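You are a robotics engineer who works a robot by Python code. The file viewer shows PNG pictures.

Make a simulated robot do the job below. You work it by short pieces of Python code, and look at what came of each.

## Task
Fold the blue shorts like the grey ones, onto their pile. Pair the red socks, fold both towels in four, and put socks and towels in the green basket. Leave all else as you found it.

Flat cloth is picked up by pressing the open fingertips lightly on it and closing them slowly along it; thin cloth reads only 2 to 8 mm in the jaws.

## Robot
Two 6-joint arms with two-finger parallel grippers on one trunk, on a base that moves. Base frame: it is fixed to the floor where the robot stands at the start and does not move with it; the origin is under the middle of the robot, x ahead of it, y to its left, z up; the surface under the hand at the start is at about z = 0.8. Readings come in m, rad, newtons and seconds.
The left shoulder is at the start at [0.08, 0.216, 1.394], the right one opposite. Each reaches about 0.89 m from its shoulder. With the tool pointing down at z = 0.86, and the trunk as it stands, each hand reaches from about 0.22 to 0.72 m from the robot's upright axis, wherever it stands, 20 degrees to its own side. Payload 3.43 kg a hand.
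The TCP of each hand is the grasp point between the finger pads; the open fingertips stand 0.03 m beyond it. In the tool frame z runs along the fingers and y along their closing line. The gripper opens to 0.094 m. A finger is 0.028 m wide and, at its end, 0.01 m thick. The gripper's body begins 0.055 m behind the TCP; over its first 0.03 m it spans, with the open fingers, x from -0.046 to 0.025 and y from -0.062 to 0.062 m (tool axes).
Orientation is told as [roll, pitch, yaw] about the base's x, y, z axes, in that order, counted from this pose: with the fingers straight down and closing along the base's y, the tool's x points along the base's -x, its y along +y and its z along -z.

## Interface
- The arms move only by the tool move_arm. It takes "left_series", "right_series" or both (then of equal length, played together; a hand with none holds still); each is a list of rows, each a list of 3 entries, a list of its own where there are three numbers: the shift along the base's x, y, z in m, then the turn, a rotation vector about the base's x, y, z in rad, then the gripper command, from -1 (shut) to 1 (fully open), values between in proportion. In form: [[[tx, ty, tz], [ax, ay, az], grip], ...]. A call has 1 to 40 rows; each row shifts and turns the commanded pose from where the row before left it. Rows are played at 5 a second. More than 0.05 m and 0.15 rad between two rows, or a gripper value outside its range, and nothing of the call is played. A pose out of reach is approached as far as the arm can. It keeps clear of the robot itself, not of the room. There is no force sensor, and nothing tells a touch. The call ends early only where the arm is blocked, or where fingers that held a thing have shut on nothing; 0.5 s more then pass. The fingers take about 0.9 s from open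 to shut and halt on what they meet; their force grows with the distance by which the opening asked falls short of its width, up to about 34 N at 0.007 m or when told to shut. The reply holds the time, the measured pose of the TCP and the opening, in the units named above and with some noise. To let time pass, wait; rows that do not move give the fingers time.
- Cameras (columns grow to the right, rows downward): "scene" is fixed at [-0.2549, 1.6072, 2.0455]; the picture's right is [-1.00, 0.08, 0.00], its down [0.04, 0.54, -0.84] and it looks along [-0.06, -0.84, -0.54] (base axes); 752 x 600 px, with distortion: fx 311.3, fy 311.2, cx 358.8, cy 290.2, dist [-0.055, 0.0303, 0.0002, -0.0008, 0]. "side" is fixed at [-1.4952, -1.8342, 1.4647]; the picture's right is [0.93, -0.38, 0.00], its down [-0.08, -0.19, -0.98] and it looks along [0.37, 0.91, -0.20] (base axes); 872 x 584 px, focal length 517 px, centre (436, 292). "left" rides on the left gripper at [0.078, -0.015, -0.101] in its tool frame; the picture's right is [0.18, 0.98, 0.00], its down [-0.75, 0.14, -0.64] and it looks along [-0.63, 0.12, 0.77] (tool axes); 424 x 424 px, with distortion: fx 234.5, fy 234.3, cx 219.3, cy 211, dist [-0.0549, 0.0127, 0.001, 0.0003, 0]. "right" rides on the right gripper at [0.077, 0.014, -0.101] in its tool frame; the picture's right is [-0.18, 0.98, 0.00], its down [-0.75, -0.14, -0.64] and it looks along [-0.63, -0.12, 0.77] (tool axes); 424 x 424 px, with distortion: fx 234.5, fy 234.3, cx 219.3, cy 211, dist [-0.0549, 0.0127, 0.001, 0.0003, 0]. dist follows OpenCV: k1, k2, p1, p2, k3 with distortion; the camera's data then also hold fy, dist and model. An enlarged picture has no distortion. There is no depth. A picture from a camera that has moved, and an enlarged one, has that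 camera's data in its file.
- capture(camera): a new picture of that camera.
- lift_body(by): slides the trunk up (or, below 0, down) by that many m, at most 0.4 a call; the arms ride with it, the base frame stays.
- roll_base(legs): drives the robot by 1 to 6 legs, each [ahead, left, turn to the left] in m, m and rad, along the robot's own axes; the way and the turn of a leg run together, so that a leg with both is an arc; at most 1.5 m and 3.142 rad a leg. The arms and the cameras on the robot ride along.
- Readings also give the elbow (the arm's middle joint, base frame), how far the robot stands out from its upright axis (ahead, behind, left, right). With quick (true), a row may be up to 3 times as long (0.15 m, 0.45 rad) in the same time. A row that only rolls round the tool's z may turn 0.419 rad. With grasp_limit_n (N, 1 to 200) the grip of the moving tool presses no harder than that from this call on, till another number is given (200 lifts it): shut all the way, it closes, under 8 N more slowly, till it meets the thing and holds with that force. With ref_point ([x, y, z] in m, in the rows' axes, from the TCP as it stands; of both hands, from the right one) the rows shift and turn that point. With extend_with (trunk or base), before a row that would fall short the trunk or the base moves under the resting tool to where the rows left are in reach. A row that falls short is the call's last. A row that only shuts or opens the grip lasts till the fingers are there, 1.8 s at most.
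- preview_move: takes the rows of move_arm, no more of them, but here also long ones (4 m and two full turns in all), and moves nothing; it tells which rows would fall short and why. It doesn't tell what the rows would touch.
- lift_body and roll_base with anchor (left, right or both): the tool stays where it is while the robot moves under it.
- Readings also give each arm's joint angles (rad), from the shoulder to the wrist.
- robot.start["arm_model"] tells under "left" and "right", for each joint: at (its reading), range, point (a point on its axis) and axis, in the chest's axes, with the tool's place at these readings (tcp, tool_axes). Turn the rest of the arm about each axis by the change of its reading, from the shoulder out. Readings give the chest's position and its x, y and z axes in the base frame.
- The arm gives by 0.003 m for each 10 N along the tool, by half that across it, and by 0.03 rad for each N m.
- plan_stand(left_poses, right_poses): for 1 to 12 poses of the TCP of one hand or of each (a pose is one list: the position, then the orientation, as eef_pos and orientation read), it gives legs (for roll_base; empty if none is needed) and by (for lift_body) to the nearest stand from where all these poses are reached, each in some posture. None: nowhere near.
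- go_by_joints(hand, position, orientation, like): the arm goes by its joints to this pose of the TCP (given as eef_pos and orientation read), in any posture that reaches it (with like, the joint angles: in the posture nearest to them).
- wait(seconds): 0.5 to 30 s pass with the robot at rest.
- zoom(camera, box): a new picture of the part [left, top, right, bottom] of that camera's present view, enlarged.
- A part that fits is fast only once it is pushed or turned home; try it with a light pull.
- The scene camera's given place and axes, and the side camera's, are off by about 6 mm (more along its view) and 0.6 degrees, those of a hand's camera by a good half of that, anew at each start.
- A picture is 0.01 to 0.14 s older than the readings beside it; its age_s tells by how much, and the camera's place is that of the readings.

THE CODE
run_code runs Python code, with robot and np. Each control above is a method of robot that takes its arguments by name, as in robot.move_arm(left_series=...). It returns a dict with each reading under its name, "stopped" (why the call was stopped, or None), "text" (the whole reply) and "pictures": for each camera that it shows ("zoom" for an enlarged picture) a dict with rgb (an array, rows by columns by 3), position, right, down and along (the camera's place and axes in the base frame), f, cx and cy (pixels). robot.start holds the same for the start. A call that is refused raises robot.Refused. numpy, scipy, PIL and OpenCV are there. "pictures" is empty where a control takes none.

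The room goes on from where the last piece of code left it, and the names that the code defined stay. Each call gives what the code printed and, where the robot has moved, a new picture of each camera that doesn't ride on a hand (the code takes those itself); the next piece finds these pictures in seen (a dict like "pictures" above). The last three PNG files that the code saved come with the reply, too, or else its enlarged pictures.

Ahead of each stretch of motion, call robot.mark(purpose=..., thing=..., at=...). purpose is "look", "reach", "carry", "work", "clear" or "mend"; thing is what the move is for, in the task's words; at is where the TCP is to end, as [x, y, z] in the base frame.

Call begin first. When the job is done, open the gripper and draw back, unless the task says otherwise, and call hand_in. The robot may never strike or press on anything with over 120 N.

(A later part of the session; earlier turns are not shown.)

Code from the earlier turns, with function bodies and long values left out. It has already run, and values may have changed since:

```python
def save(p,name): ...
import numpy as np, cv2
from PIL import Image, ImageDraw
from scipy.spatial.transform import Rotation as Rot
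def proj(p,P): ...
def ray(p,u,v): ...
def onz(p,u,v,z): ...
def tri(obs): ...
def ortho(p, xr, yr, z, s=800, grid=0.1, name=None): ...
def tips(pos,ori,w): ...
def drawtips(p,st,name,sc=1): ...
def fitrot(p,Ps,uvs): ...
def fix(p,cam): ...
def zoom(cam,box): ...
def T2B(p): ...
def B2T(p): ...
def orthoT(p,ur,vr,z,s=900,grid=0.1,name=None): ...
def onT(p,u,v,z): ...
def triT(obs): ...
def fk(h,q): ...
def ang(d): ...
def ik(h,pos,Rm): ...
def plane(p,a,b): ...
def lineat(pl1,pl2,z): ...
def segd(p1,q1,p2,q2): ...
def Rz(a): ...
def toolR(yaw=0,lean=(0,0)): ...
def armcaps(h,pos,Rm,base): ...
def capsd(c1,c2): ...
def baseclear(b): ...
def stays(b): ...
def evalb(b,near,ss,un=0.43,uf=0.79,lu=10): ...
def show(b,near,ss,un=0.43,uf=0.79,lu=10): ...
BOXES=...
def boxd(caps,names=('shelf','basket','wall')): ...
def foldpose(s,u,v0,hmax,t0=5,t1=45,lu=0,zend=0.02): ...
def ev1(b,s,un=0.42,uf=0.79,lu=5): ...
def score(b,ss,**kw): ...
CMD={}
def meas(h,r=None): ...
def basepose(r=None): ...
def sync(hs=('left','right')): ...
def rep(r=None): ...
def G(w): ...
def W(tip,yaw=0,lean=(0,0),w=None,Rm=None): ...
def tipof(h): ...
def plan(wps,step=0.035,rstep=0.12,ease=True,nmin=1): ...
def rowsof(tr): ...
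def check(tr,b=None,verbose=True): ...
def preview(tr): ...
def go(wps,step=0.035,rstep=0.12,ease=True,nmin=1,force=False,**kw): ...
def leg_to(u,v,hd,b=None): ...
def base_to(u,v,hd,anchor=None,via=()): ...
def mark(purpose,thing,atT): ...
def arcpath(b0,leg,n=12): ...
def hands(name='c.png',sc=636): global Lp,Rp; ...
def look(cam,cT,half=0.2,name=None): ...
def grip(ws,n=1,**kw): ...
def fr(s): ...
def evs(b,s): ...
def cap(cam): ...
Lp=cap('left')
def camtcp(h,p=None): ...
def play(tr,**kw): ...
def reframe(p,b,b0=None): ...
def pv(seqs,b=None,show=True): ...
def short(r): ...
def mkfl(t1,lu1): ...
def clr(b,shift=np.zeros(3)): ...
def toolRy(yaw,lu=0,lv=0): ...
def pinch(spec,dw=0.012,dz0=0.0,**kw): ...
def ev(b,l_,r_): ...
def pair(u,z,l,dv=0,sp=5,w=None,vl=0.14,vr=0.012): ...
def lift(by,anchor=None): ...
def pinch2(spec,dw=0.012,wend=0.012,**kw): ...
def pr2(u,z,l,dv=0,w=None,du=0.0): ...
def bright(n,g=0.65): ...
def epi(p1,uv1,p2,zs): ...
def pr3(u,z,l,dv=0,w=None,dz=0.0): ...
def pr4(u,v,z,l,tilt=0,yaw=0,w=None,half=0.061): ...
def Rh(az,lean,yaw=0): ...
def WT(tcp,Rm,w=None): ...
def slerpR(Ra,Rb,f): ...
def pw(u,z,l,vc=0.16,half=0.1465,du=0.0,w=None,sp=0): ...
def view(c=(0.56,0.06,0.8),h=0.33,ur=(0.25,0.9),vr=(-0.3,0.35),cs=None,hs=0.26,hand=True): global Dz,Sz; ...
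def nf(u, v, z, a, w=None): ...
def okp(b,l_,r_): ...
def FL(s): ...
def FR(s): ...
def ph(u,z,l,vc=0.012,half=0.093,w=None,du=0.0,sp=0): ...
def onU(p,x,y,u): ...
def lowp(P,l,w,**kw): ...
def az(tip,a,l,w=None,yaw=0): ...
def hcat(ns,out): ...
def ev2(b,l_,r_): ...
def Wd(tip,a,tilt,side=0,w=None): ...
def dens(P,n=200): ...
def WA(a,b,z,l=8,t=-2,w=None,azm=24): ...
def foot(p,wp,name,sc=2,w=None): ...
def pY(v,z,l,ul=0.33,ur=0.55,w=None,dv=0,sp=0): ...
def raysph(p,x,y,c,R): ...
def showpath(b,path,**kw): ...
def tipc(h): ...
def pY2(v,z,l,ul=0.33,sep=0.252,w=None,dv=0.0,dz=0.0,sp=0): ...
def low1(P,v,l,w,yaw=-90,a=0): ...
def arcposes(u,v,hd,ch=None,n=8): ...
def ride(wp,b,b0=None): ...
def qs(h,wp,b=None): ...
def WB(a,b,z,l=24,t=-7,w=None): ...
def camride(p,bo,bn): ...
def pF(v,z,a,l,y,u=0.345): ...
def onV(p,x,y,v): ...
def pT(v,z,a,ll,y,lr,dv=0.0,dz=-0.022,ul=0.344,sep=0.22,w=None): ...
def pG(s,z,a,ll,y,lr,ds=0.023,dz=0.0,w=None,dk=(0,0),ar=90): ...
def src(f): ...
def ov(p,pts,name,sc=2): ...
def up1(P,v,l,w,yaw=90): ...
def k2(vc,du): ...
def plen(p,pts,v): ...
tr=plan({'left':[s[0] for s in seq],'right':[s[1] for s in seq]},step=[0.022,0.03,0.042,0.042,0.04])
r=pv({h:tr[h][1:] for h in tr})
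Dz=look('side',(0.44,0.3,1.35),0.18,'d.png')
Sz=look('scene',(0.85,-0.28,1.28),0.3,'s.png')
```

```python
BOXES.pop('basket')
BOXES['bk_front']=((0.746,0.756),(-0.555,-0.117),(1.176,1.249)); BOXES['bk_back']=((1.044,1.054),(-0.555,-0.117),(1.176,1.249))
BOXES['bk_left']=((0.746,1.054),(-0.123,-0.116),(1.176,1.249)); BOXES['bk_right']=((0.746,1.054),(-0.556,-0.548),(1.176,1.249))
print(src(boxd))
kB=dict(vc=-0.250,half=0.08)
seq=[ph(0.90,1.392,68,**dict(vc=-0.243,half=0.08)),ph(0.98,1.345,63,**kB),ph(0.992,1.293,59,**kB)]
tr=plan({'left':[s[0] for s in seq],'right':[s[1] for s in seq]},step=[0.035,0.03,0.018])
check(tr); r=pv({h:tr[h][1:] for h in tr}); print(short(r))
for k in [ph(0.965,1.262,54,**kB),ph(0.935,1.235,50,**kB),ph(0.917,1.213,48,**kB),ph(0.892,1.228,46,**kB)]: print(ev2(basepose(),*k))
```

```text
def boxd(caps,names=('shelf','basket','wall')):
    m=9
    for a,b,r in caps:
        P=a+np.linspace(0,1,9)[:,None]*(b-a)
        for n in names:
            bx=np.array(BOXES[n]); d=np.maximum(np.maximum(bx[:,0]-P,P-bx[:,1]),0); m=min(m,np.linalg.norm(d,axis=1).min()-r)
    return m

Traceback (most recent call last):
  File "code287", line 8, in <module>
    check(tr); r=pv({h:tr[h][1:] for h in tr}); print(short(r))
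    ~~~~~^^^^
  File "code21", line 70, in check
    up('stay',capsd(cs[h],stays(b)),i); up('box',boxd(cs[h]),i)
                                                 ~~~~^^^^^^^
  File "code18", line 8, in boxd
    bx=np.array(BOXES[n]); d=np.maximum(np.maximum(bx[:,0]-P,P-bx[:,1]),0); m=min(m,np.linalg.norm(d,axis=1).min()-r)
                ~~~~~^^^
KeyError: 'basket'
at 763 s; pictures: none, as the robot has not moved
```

```python
def boxd(caps,names=('shelf','bk_front','bk_back','bk_left','bk_right','wall')):
    m=9
    for a,b,r in caps:
        P=a+np.linspace(0,1,33)[:,None]*(b-a)
        for n in names:
            bx=np.array(BOXES[n]); d=np.maximum(np.maximum(bx[:,0]-P,P-bx[:,1]),0); m=min(m,np.linalg.norm(d,axis=1).min()-r)
    return m
check(tr); r=pv({h:tr[h][1:] for h in tr}); print(short(r))
for k in [ph(0.965,1.262,54,**kB),ph(0.935,1.235,50,**kB),ph(0.917,1.213,48,**kB),ph(0.892,1.228,46,**kB)]:
    cs,_=armcaps('left',k[0][0],k[0][1],basepose())
    print(ev2(basepose(),*k),[round(boxd([c]),3) for c in cs])
```

```text
rows 11 {'ml': (0.231, 0), 'mr': (0.281, 0), 'arms': (0.06, 0), 'stay': (0.083, 0), 'box': (0.047, 11), 'low': (0.305, 0)}
every row is in reach
[]
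{'m': (0.67, 0.66), 'arms': 0.06, 'stay': (0.206, 0.084), 'box': (0.031, 0.058), 'low': (0.318, 0.286)} [0.169, 0.059, 0.051, 0.033, 0.031, 0.059]
{'m': (0.57, 0.56), 'arms': 0.06, 'stay': (0.205, 0.084), 'box': (0.023, 0.034), 'low': (0.3, 0.266)} [0.182, 0.057, 0.034, 0.023, 0.027, 0.041]
{'m': (0.54, 0.53), 'arms': 0.06, 'stay': (0.204, 0.084), 'box': (0.013, 0.013), 'low': (0.287, 0.251)} [0.194, 0.051, 0.019, 0.013, 0.02, 0.025]
{'m': (0.42, 0.41), 'arms': 0.06, 'stay': (0.203, 0.084), 'box': (-0.001, -0.001), 'low': (0.285, 0.25)} [0.196, 0.073, 0.031, -0.001, 0.027, 0.042]
at 763 s; pictures: scene, side
```

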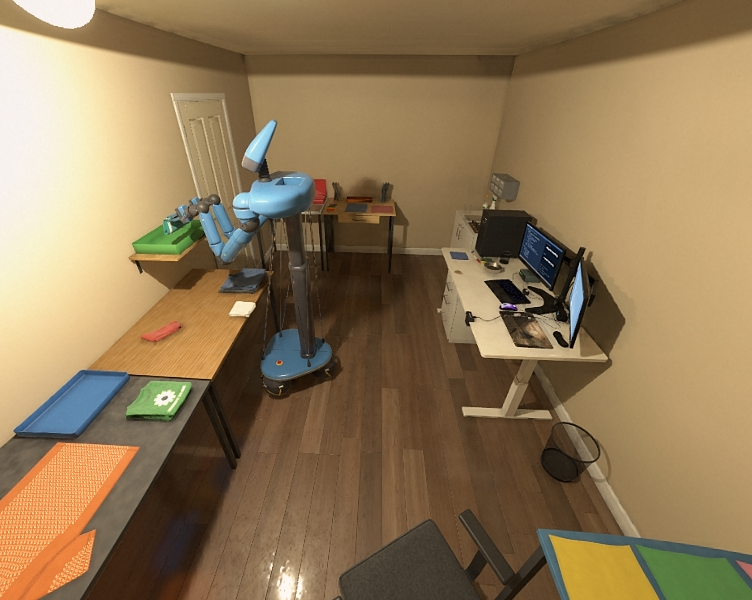

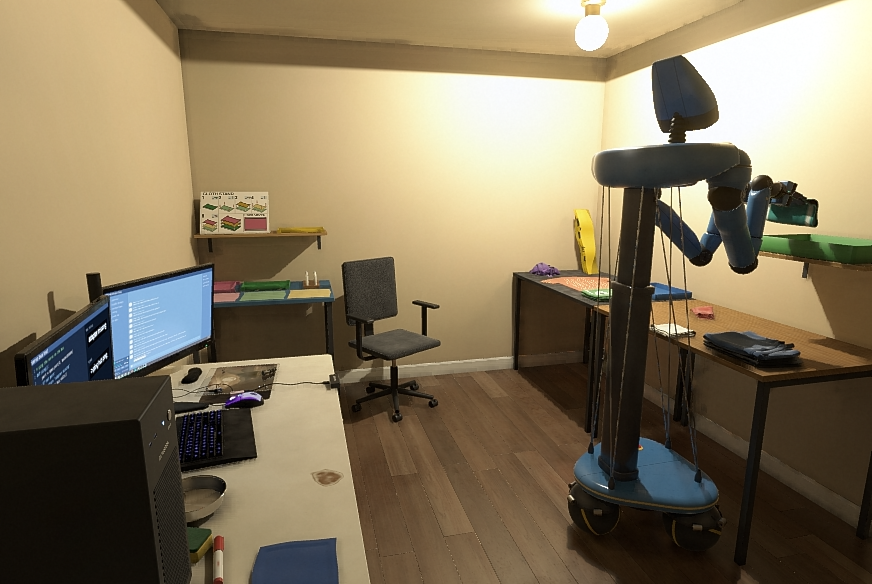

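```python
play(tr)
hands()
Sz=look('scene',(0.92,-0.26,1.25),0.24,'s.png'); Dz=look('side',(0.9,-0.3,1.27),0.2,'d.png'); bright('d.png',0.8)
```

```text
t 766.1 stopped: None  base u 0.148 v -0.253 hd 0.6 chest 1.435
  left tcp [ 0.9679 -0.1712  1.3082] err [ 0.0016 -0.0012 -0.0003] rot err 0.001 z [ 0.86 -0.   -0.51] w 0.0128
  right tcp [ 0.9676 -0.3317  1.3075] err [ 0.0013 -0.0017 -0.001 ] rot err 0.003 z [ 0.86 -0.   -0.51] w 0.0112
at 767 s; pictures: scene, side, c.png, s.png, d.png
```

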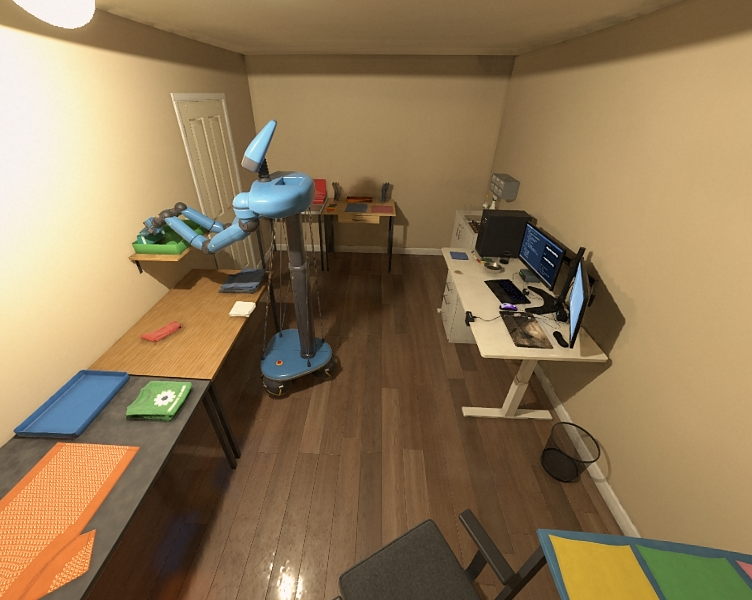

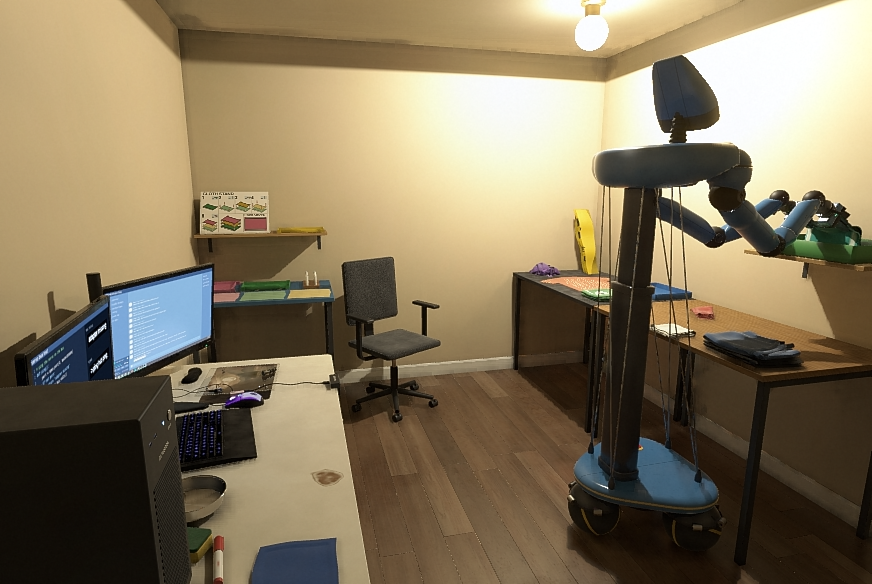

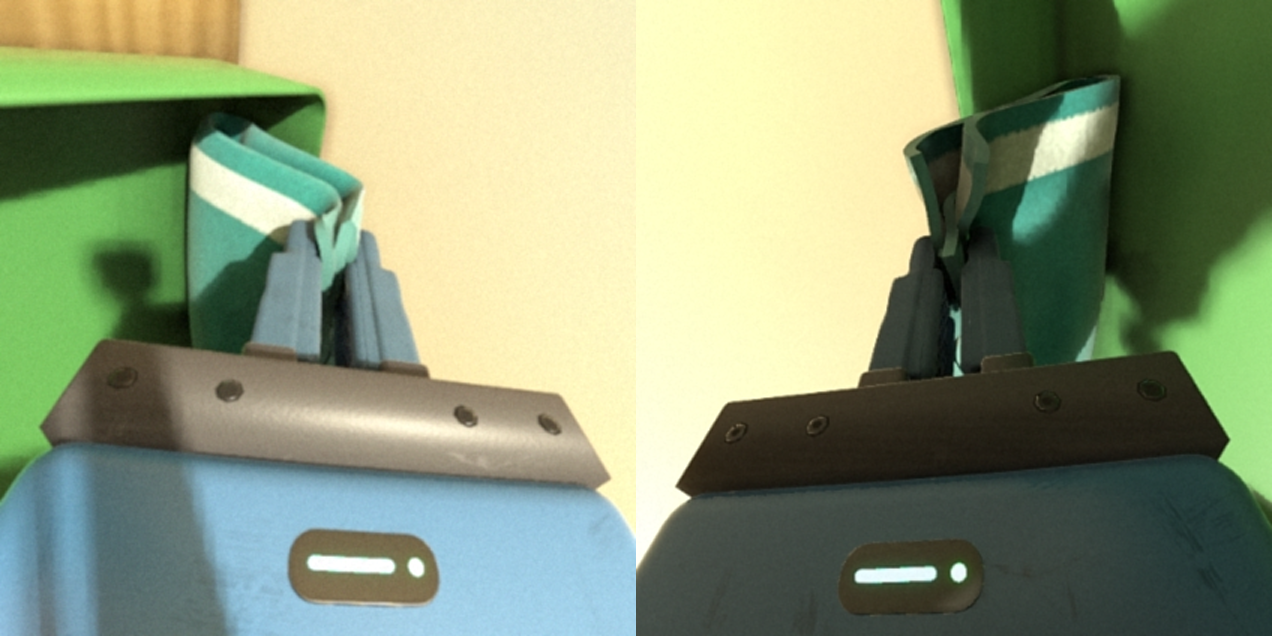

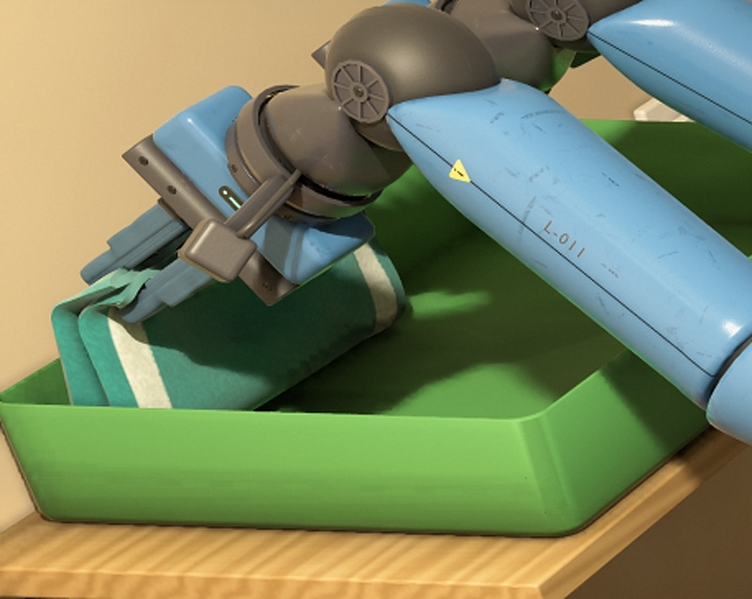

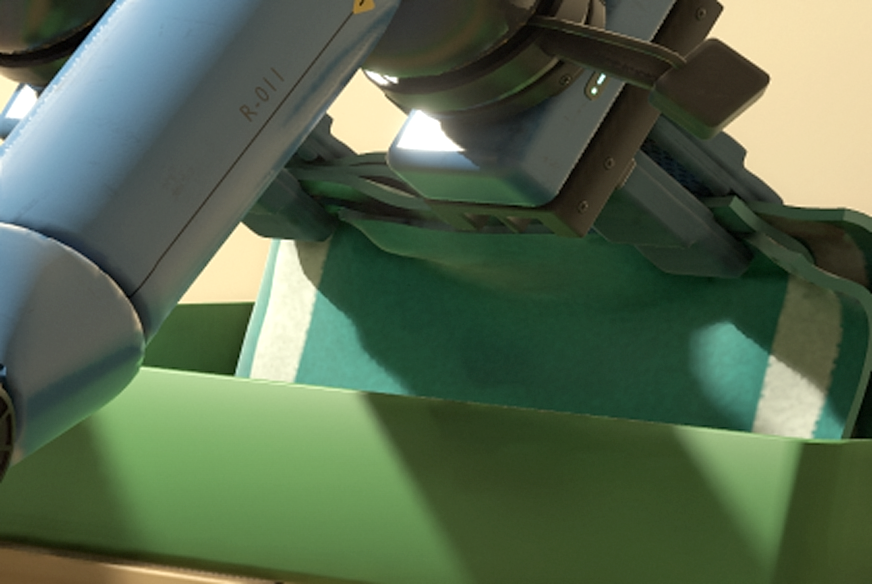

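```python
seq=[ph(0.984,1.272,57,**kB),ph(0.961,1.251,54,**kB),ph(0.936,1.230,51,**kB),ph(0.917,1.212,49,**kB)]
tr=plan({'left':[s[0] for s in seq],'right':[s[1] for s in seq]},step=0.014)
check(tr); r=pv({h:tr[h][1:] for h in tr}); print(short(r))
if not short(r):
    play(tr)
    hands()
    Sz=look('scene',(0.92,-0.26,1.23),0.24,'s.png'); Dz=look('side',(0.85,-0.3,1.27),0.2,'d.png'); bright('d.png',0.8)
```

```text
rows 9 {'ml': (0.56, 9), 'mr': (0.552, 9), 'arms': (0.06, 0), 'stay': (0.084, 9), 'box': (0.012, 9), 'low': (0.323, 9)}
every row is in reach
[]
t 768.9 stopped: None  base u 0.148 v -0.253 hd 0.6 chest 1.435
  left tcp [ 0.8957 -0.1723  1.2315] err [ 0.0013 -0.0023 -0.0002] rot err 0.005 z [ 0.75 -0.   -0.66] w 0.0128
  right tcp [ 0.8958 -0.3323  1.2309] err [ 0.0014 -0.0023 -0.0008] rot err 0.004 z [ 0.75 -0.   -0.66] w 0.0112
at 769 s; pictures: scene, side, c.png, s.png, d.png
```

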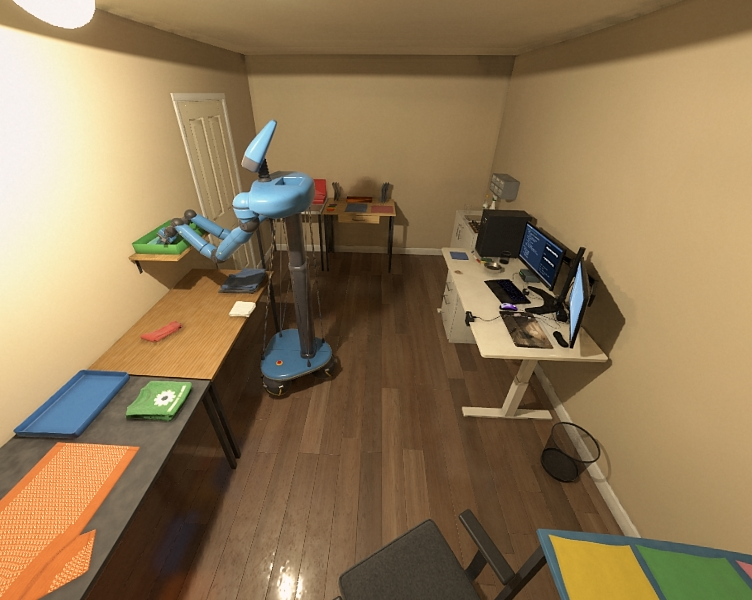

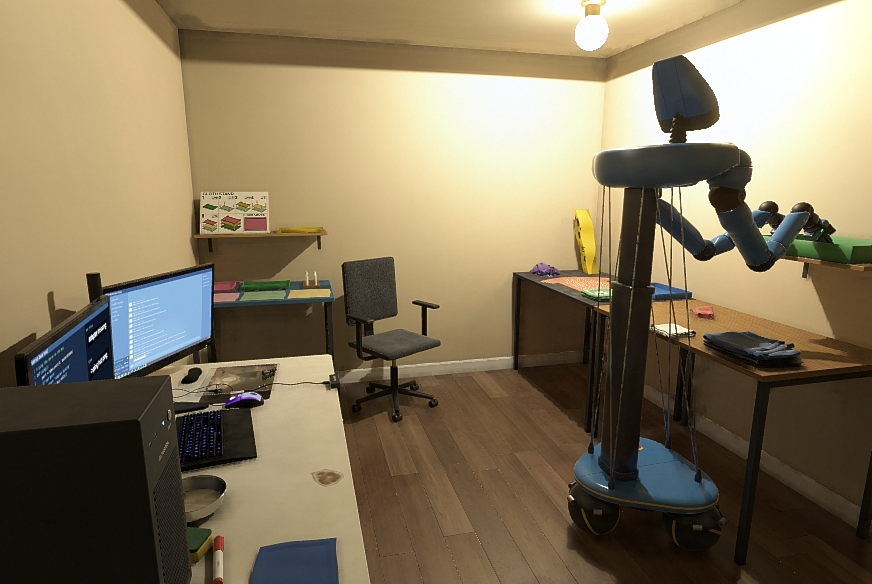

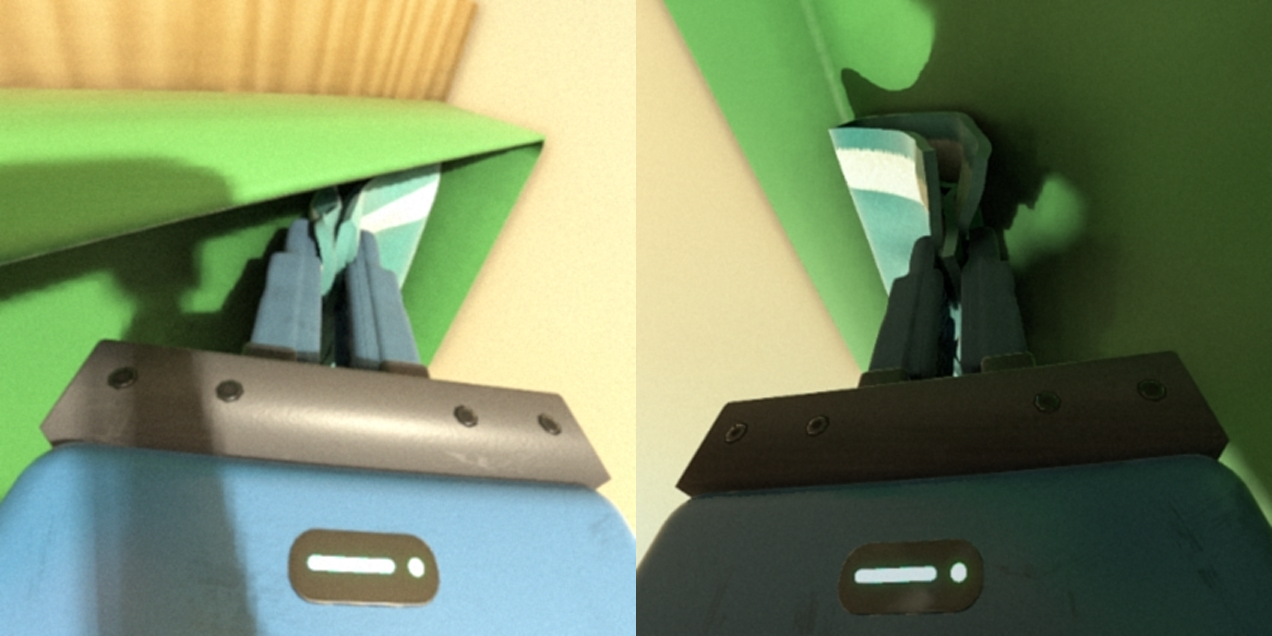

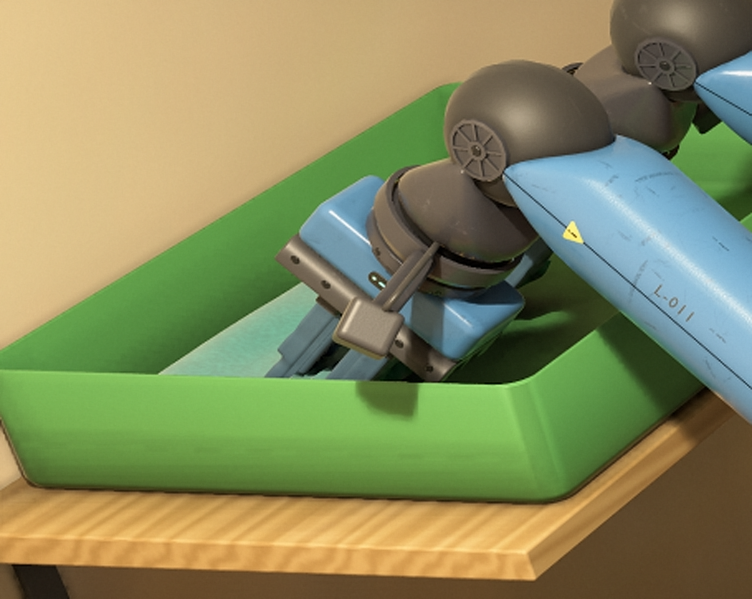

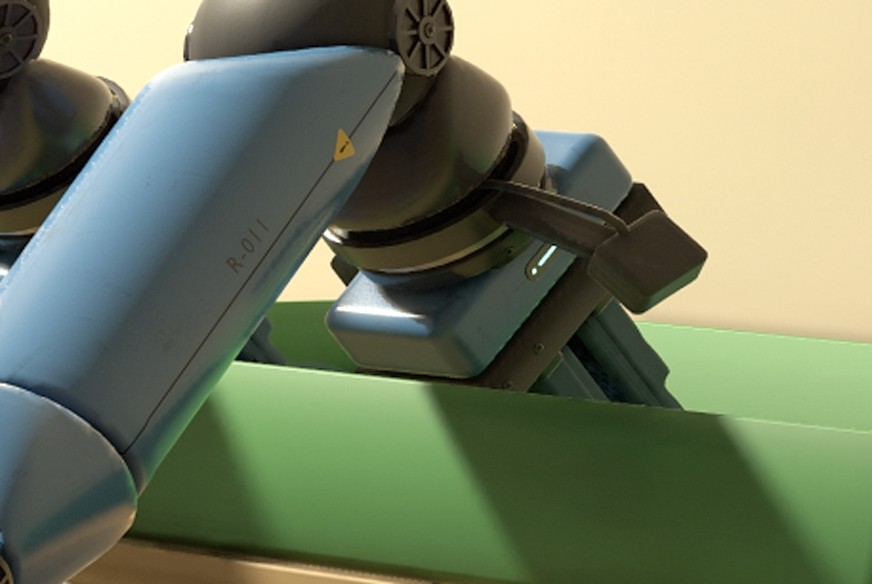

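```python
mark('clear','teal towel',(0.76,-0.17,1.36))
seq=[ph(0.905,1.214,44,w=0.036,**kB),ph(0.891,1.218,39,w=0.036,**kB),ph(0.882,1.25,41,w=0.038,**kB),ph(0.855,1.31,52,w=0.044,**kB),ph(0.78,1.335,64,w=0.052,**kB)]
CM=dict(CMD)
for h in CMD: CMD[h]=(CMD[h][0],CMD[h][1],0.036)
tr=plan({'left':[s[0] for s in seq],'right':[s[1] for s in seq]},step=[0.012,0.012,0.025,0.035,0.035])
for h in CM: CMD[h]=CM[h]
check(tr); r=pv({h:tr[h][1:] for h in tr}); print(short(r))
if not short(r):
    grip({'left':0.036,'right':0.036})
    play(tr)
    hands()
    Sz=look('scene',(0.92,-0.28,1.22),0.26,'s.png')
```

```text
rows 9 {'ml': (0.267, 5), 'mr': (0.259, 5), 'arms': (0.06, 0), 'stay': (0.084, 9), 'box': (0.005, 2), 'low': (0.288, 9)}
every row is in reach
[]
t 769.9 stopped: None  base u 0.148 v -0.253 hd 0.6 chest 1.435
  left tcp [ 0.8961 -0.1721  1.2313] err [ 0.0017 -0.0021 -0.0004] rot err 0.005 z [ 0.75 -0.   -0.66] w 0.0360
  right tcp [ 0.8956 -0.3322  1.2308] err [ 0.0013 -0.0022 -0.0009] rot err 0.005 z [ 0.75 -0.   -0.66] w 0.0360
t 772.2 stopped: None  base u 0.148 v -0.253 hd 0.6 chest 1.435
  left tcp [ 0.7533 -0.1723  1.348 ] err [ 0.0003 -0.0023 -0.0002] rot err 0.007 z [ 0.9  -0.   -0.43] w 0.0508
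  right tcp [ 0.7536 -0.332   1.3474] err [ 0.0005 -0.002  -0.0008] rot err 0.006 z [ 0.9  -0.   -0.43] w 0.0512
at 772 s; pictures: scene, side, c.png, s.png
```

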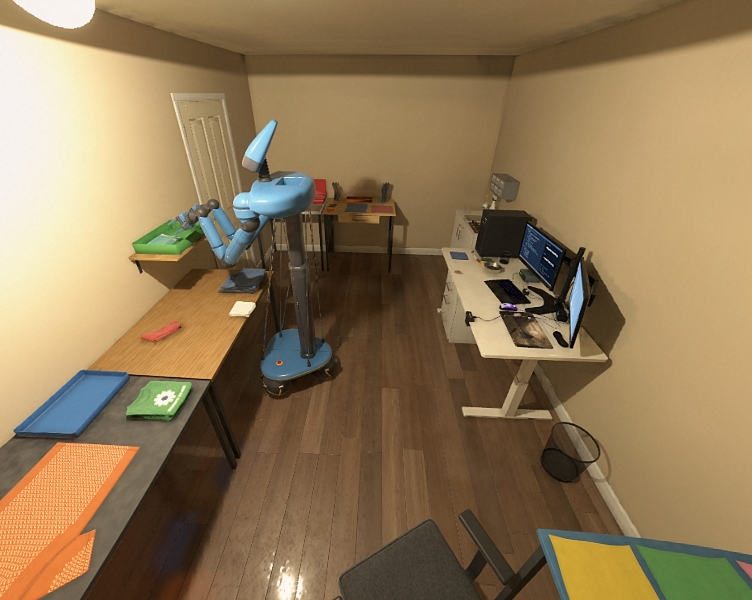

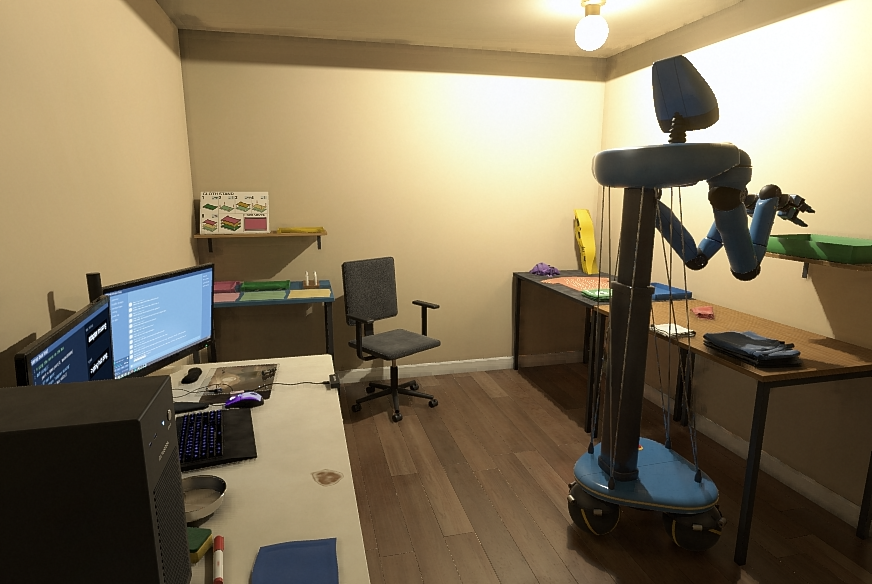

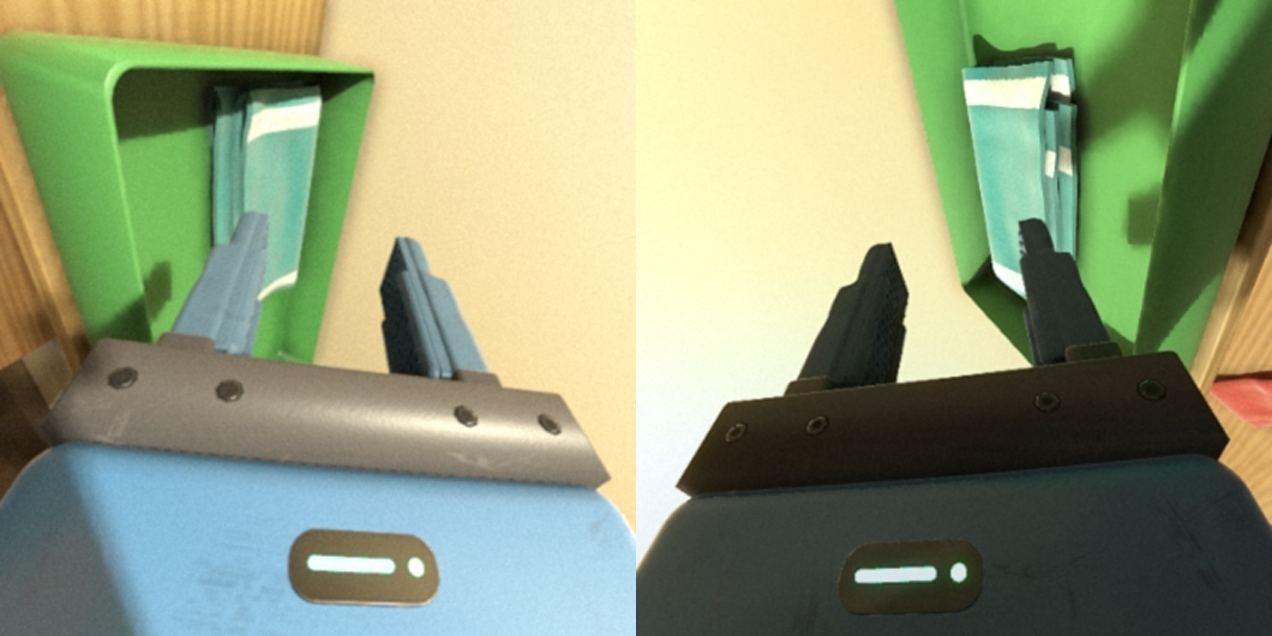

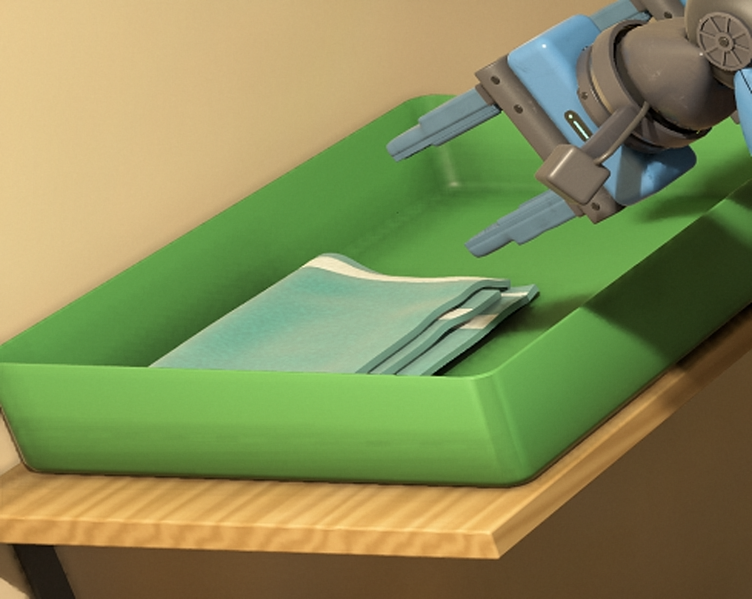

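```python
print('top R',triT([(Rp,(1050-636)/1.5,62/1.5),(Sz,511,282)]))
print('bot R',triT([(Rp,(1074-636)/1.5,59/1.5),(Sz,539,290)]))
print('fold R',triT([(Rp,(963-636)/1.5,69/1.5),(Sz,322,254)]))
print('top L',onT(Lp,249/1.5,89/1.5,1.197),'bot L',onT(Lp,213/1.5,88/1.5,1.183),'fold L',onT(Lp,321/1.5,87/1.5,1.20))
Z=robot.zoom(camera='left',box=[110,30,250,170]) ; Z2=robot.zoom(camera='right',box=[190,20,330,160])
a=Z['pictures']['zoom']['rgb']; b=Z2['pictures']['zoom']['rgb']
Image.fromarray(np.hstack([cv2.resize(a,(640,640)),cv2.resize(b,(640,640))])).save('z.png')
```

```text
top R (array([ 0.9039, -0.3811,  1.1905]), array([0.0009, 0.0009]))
bot R (array([ 0.8866, -0.3811,  1.1847]), array([0.0002, 0.0002]))
fold R (array([ 1.0212, -0.3811,  1.2055]), array([0.0001, 0.0001]))
top L [ 0.9181 -0.1392  1.197 ] bot L [ 0.8934 -0.1406  1.183 ] fold L [ 1.0376 -0.1399  1.2   ]
at 772 s; pictures: z.png
```

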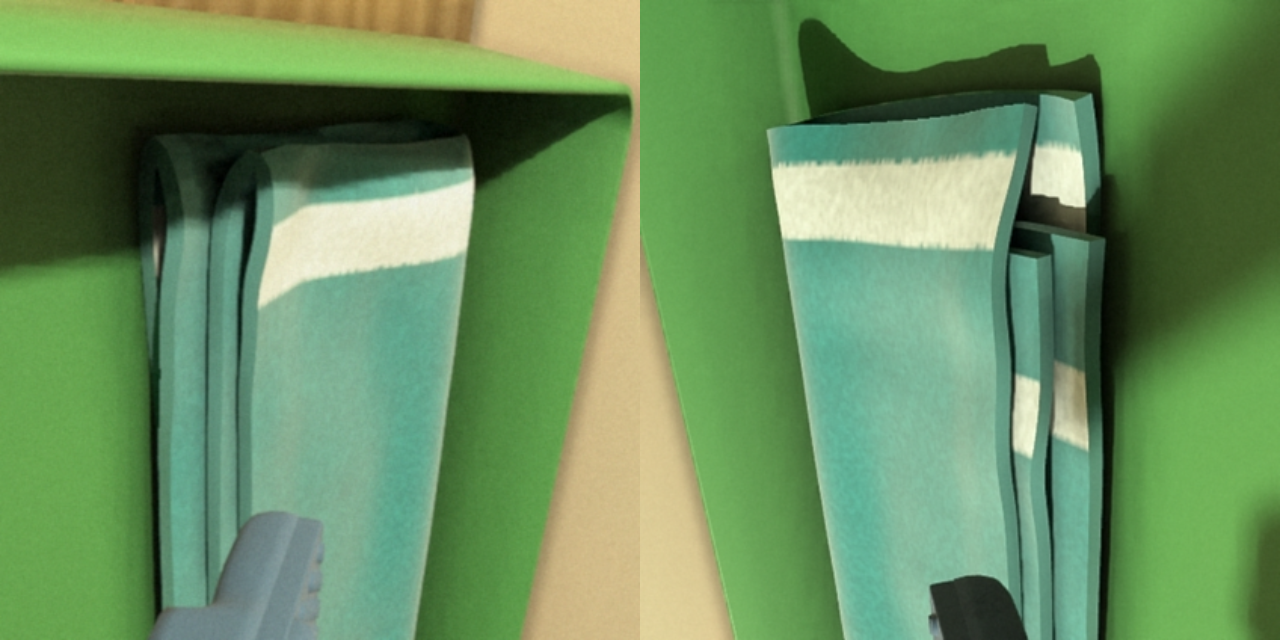

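```python
Sz=look('scene',(0.39,-0.07,0.81),0.13,'s.png'); Dz=look('side',(0.39,-0.07,0.81),0.12,'d.png')
orthoT(Sz,(0.28,0.52),(-0.19,0.05),0.815,2800,0.02,'o.png')
```

```text
at 772 s; pictures: s.png, d.png, o.png
```

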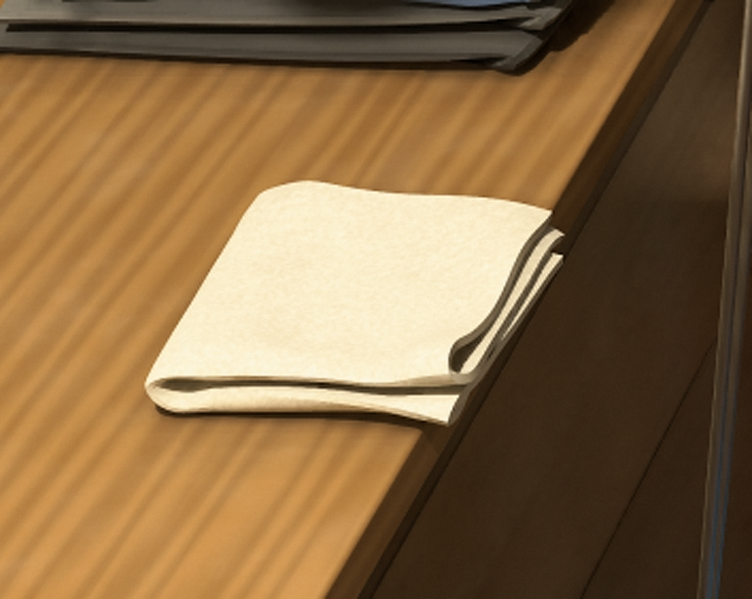

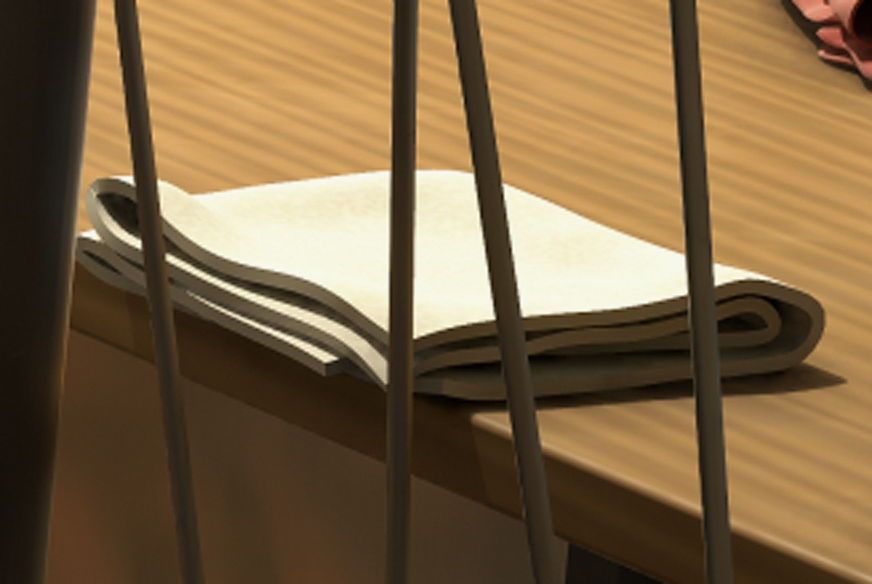

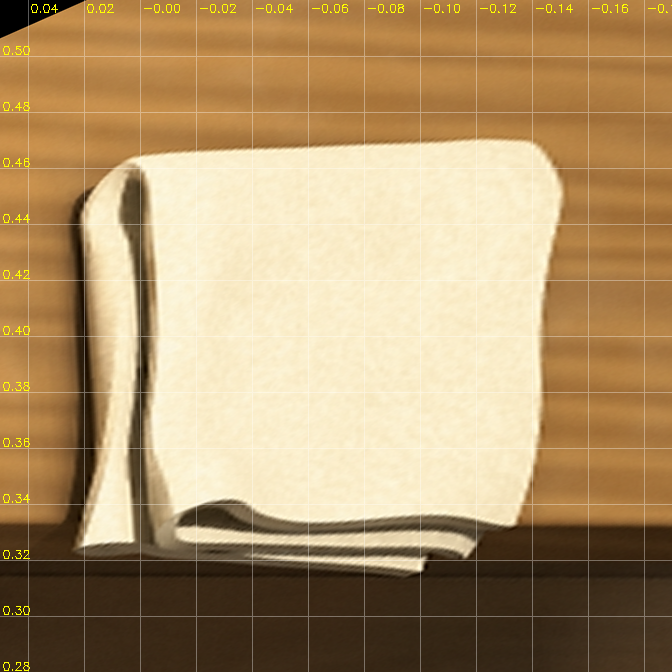

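```python
print('2nd',triT([(Sz,565,236),(Dz,385,385)]))
print('3rd',triT([(Sz,563,256),(Dz,327,372)]))
print('top',triT([(Sz,552,211),(Dz,405,348)]))
print('tube top',triT([(Sz,455,380),(Dz,88,192)]),'tube low',triT([(Sz,448,424),(Dz,75,243)]))
print('fold R',triT([(Sz,275,187),(Dz,822,310)]))
bW=(-0.19,-0.075,0.0,1.435)
def pW(P,l,w,vl=-0.018,vr=-0.112,al=-8,ar=3,du=0.0):
    return low1(P,vl,l,w,-90,al),low1((P[0]+du,P[1]),vr,l,w,90,ar)
for al,ar in [(-8,3),(-6,6),(-10,6),(-8,8)]:
    k=pW((0.338,0.804),72,0.038,al=al,ar=ar)
    print(al,ar,ev2(bW,*k))
    r=pv({'left':[k[0]],'right':[k[1]]},b=bW,show=False); print(r['text'][:300])
```

```text
2nd (array([ 0.3266, -0.1291,  0.8042]), array([0.0001, 0.0001]))
3rd (array([ 0.3213, -0.1127,  0.8043]), array([0.001, 0.001]))
top (array([ 0.3308, -0.1312,  0.8158]), array([0.0008, 0.0008]))
tube top (array([0.3267, 0.0034, 0.8243]), array([0.0009, 0.0009])) tube low (array([0.3301, 0.0115, 0.8065]), array([0.0007, 0.0007]))
fold R (array([ 0.4612, -0.1386,  0.8189]), array([0.0001, 0.0001]))
-8 3 {'m': (0.66, 0.59), 'arms': 0.011, 'stay': (0.118, 0.037), 'box': (0.507, 0.504), 'low': (0.078, 0.078)}
every row is in reach
-6 6 {'m': (0.65, 0.61), 'arms': 0.012, 'stay': (0.115, 0.038), 'box': (0.507, 0.504), 'low': (0.078, 0.078)}
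every row is in reach
-10 6 {'m': (0.66, 0.61), 'arms': 0.018, 'stay': (0.121, 0.038), 'box': (0.507, 0.504), 'low': (0.078, 0.078)}
every row is in reach
-8 8 {'m': (0.66, 0.62), 'arms': 0.018, 'stay': (0.118, 0.038), 'box': (0.507, 0.504), 'low': (0.078, 0.078)}
every row is in reach
at 772 s; pictures: scene, side
```

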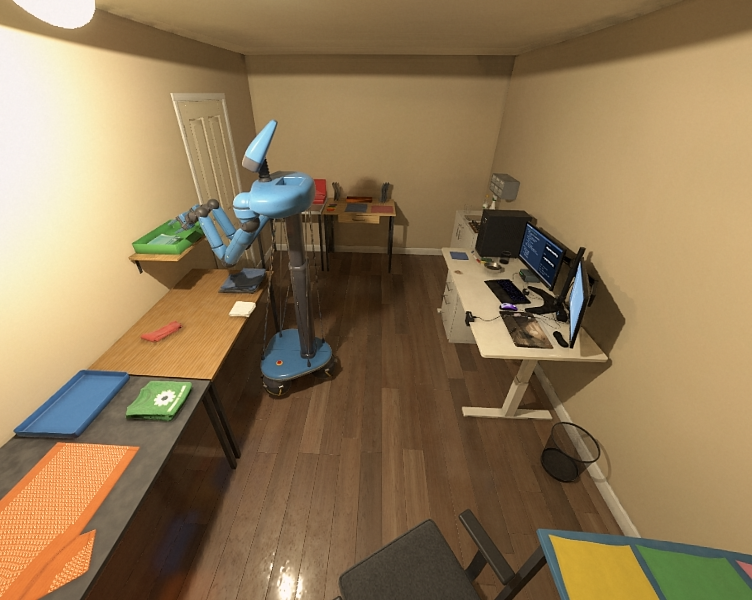

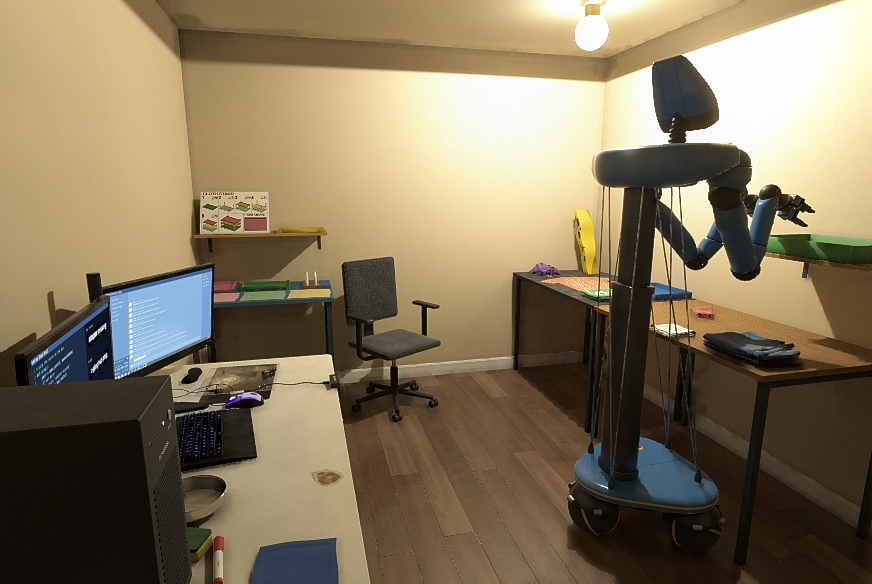

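```python
def Rsp(l,a,yaw): return Rot.from_rotvec([0,-np.radians(l-90),0]).as_matrix()@Rz(np.radians(a))@toolR(yaw,(90,0))
def pW(u,z,l,w=None,vl=-0.008,vr=-0.103,al=-10,ar=4,du=0.0,dz=0.0):
    return W((u,vl,z),Rm=Rsp(l,al,-90),w=w),W((u+du,vr,z+dz),Rm=Rsp(l,ar,90),w=w)
def pWl(P,l,w,**k):
    a=np.radians(l); h=max(w,0.008)/2; return pW(P[0]+h*np.cos(a),P[1]+h*np.sin(a),l,w,**k)
print(np.round(Rsp(72,0,-90)-toolR(-90,(72,0)),4).max())
mark('reach','white towel',(0.27,-0.003,0.81))
base_to(-0.19,-0.055,0)
seq=[pWl((0.385,1.17),67,0.066,vl=0.012,vr=-0.125,al=-4,ar=2),pWl((0.305,0.93),71,0.078,vl=-0.002,vr=-0.11,al=-8,ar=3),pWl((0.283,0.81),72,0.078),pWl((0.283,0.766),72,0.078)]
tr=plan({'left':[s[0] for s in seq],'right':[s[1] for s in seq]},step=[0.045,0.045,0.04,0.025])
check(tr); r=pv({h:tr[h][1:] for h in tr}); print(short(r))
if not short(r):
    play(tr)
    hands()
    Sz=look('scene',(0.36,-0.07,0.81),0.15,'s.png'); Dz=look('side',(0.36,-0.07,0.81),0.13,'d.png'); bright('d.png',0.8)
```

```text
-0.0
t 774.7 stopped: None  base u -0.186 v -0.057 hd -0.2 chest 1.435
  left tcp [0.419  0.0162 1.3493] err [0. 0. 0.] rot err 0.000 z [ 0.9  -0.02 -0.43] w 0.0508
  right tcp [ 0.4165 -0.1437  1.3491] err [0. 0. 0.] rot err 0.000 z [ 0.9  -0.01 -0.43] w 0.0512
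rows 15 {'ml': (0.257, 3), 'mr': (0.268, 3), 'arms': (0.022, 15), 'stay': (0.04, 6), 'box': (0.305, 0), 'low': (0.119, 15)}
every row is in reach
[]
t 778.1 stopped: None  base u -0.186 v -0.057 hd -0.3 chest 1.435
  left tcp [ 0.27   -0.005   0.8108] err [ 0.0031 -0.0022 -0.0014] rot err 0.005 z [ 0.94 -0.17 -0.31] w 0.0776
  right tcp [ 0.2691 -0.1061  0.8109] err [ 0.0025 -0.001  -0.0014] rot err 0.005 z [ 0.95  0.07 -0.31] w 0.0776
at 778 s; pictures: scene, side, c.png, s.png, d.png
```

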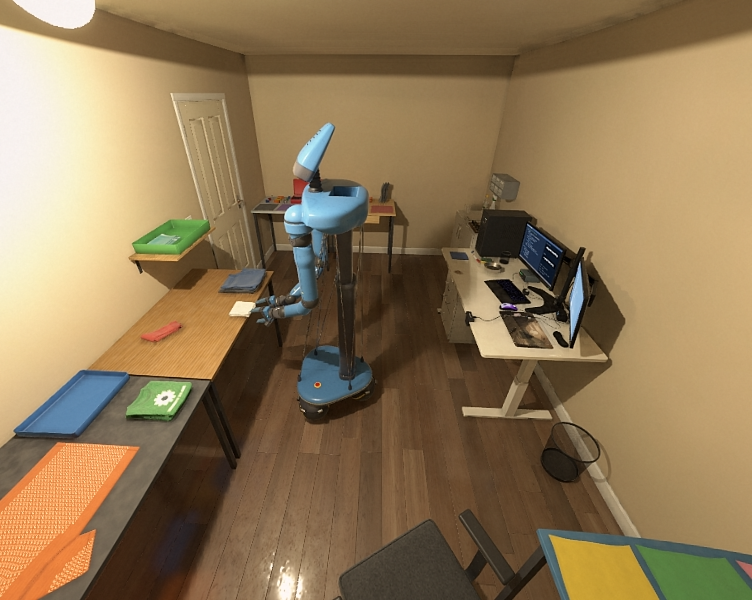

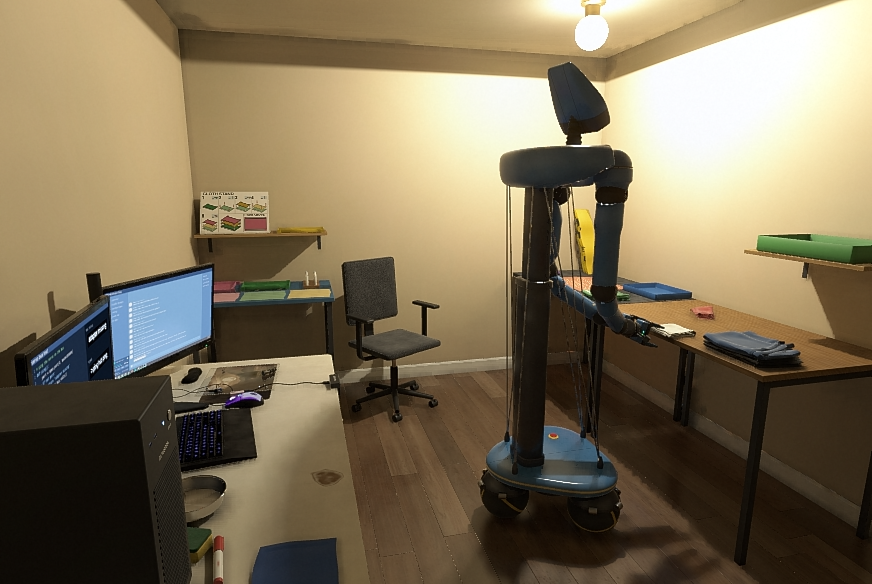

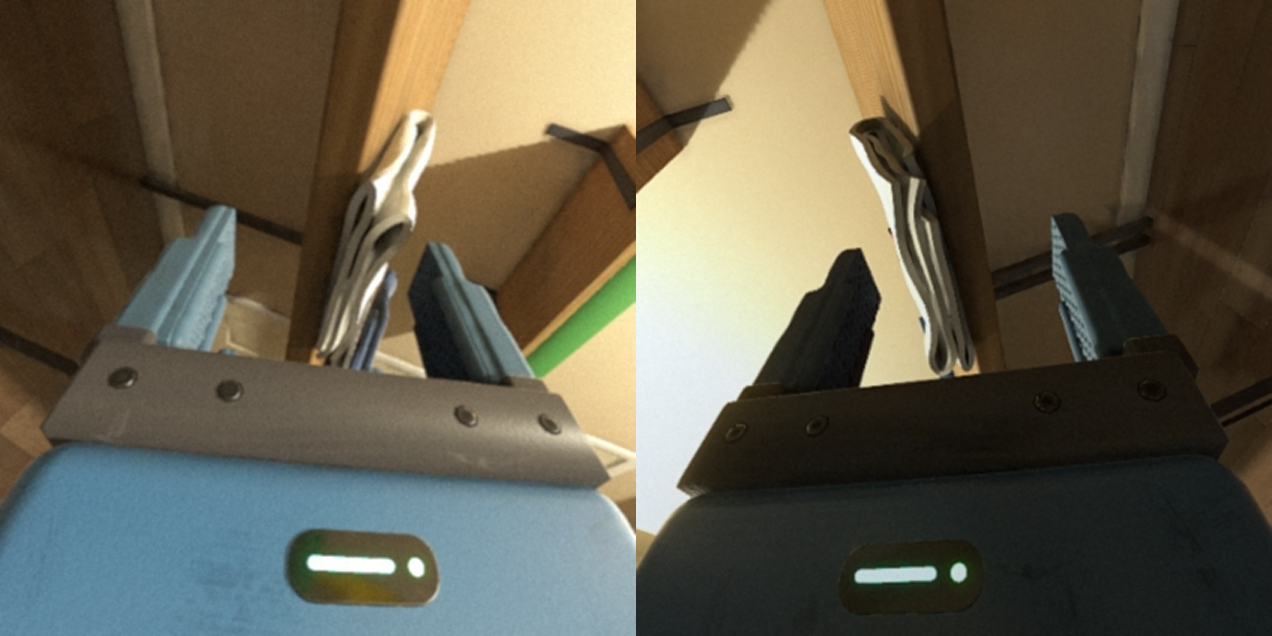

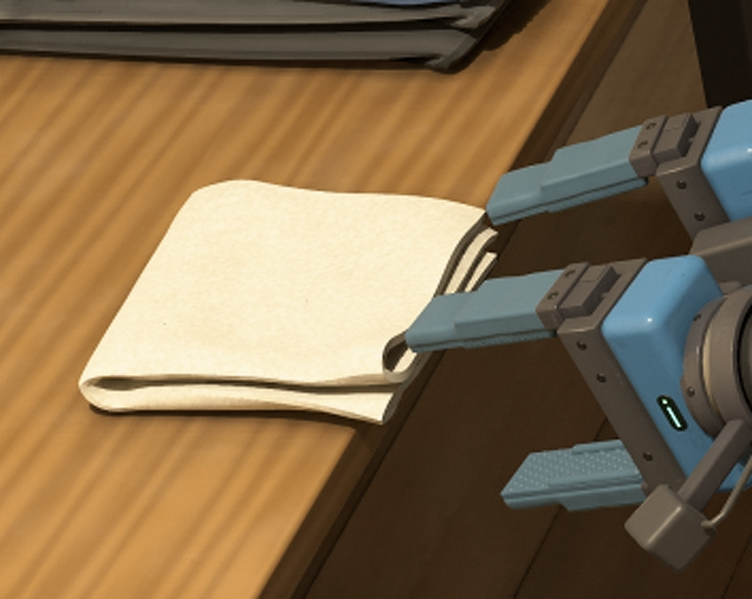

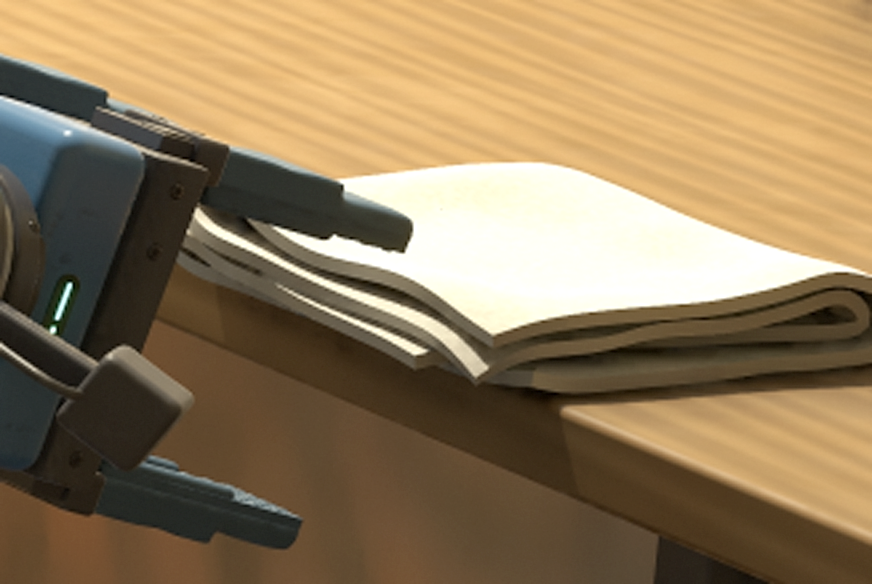

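```python
sync()
zl=0.8145-0.078*np.sin(np.radians(72))
seq=[pWl((0.33,0.765),72,0.078),pWl((0.343,0.758),72,0.078),pWl((0.343,zl),72,0.078),pWl((0.326,zl),72,0.078)]
tr=plan({'left':[s[0] for s in seq],'right':[s[1] for s in seq]},step=[0.025,0.02,0.012,0.008])
check(tr); r=pv({h:tr[h][1:] for h in tr}); print(short(r))
if not short(r):
    play(tr)
    hands()
    Sz=look('scene',(0.36,-0.07,0.81),0.15,'s.png'); Dz=look('side',(0.36,-0.07,0.81),0.13,'d.png'); bright('d.png',0.8)
```

```text
rows 8 {'ml': (0.309, 5), 'mr': (0.268, 5), 'arms': (0.021, 0), 'stay': (0.037, 2), 'box': (0.513, 3), 'low': (0.054, 5)}
every row is in reach
[]
t 780.3 stopped: None  base u -0.185 v -0.057 hd -0.3 chest 1.435
  left tcp [ 0.3103 -0.0026  0.7864] err [ 0.0003  0.0002 -0.0001] rot err 0.009 z [ 0.94 -0.18 -0.3 ] w 0.0776
  right tcp [ 0.3102 -0.1057  0.7873] err [ 0.0006 -0.0006  0.0006] rot err 0.003 z [ 0.95  0.07 -0.31] w 0.0780
at 780 s; pictures: scene, side, c.png, s.png, d.png
```

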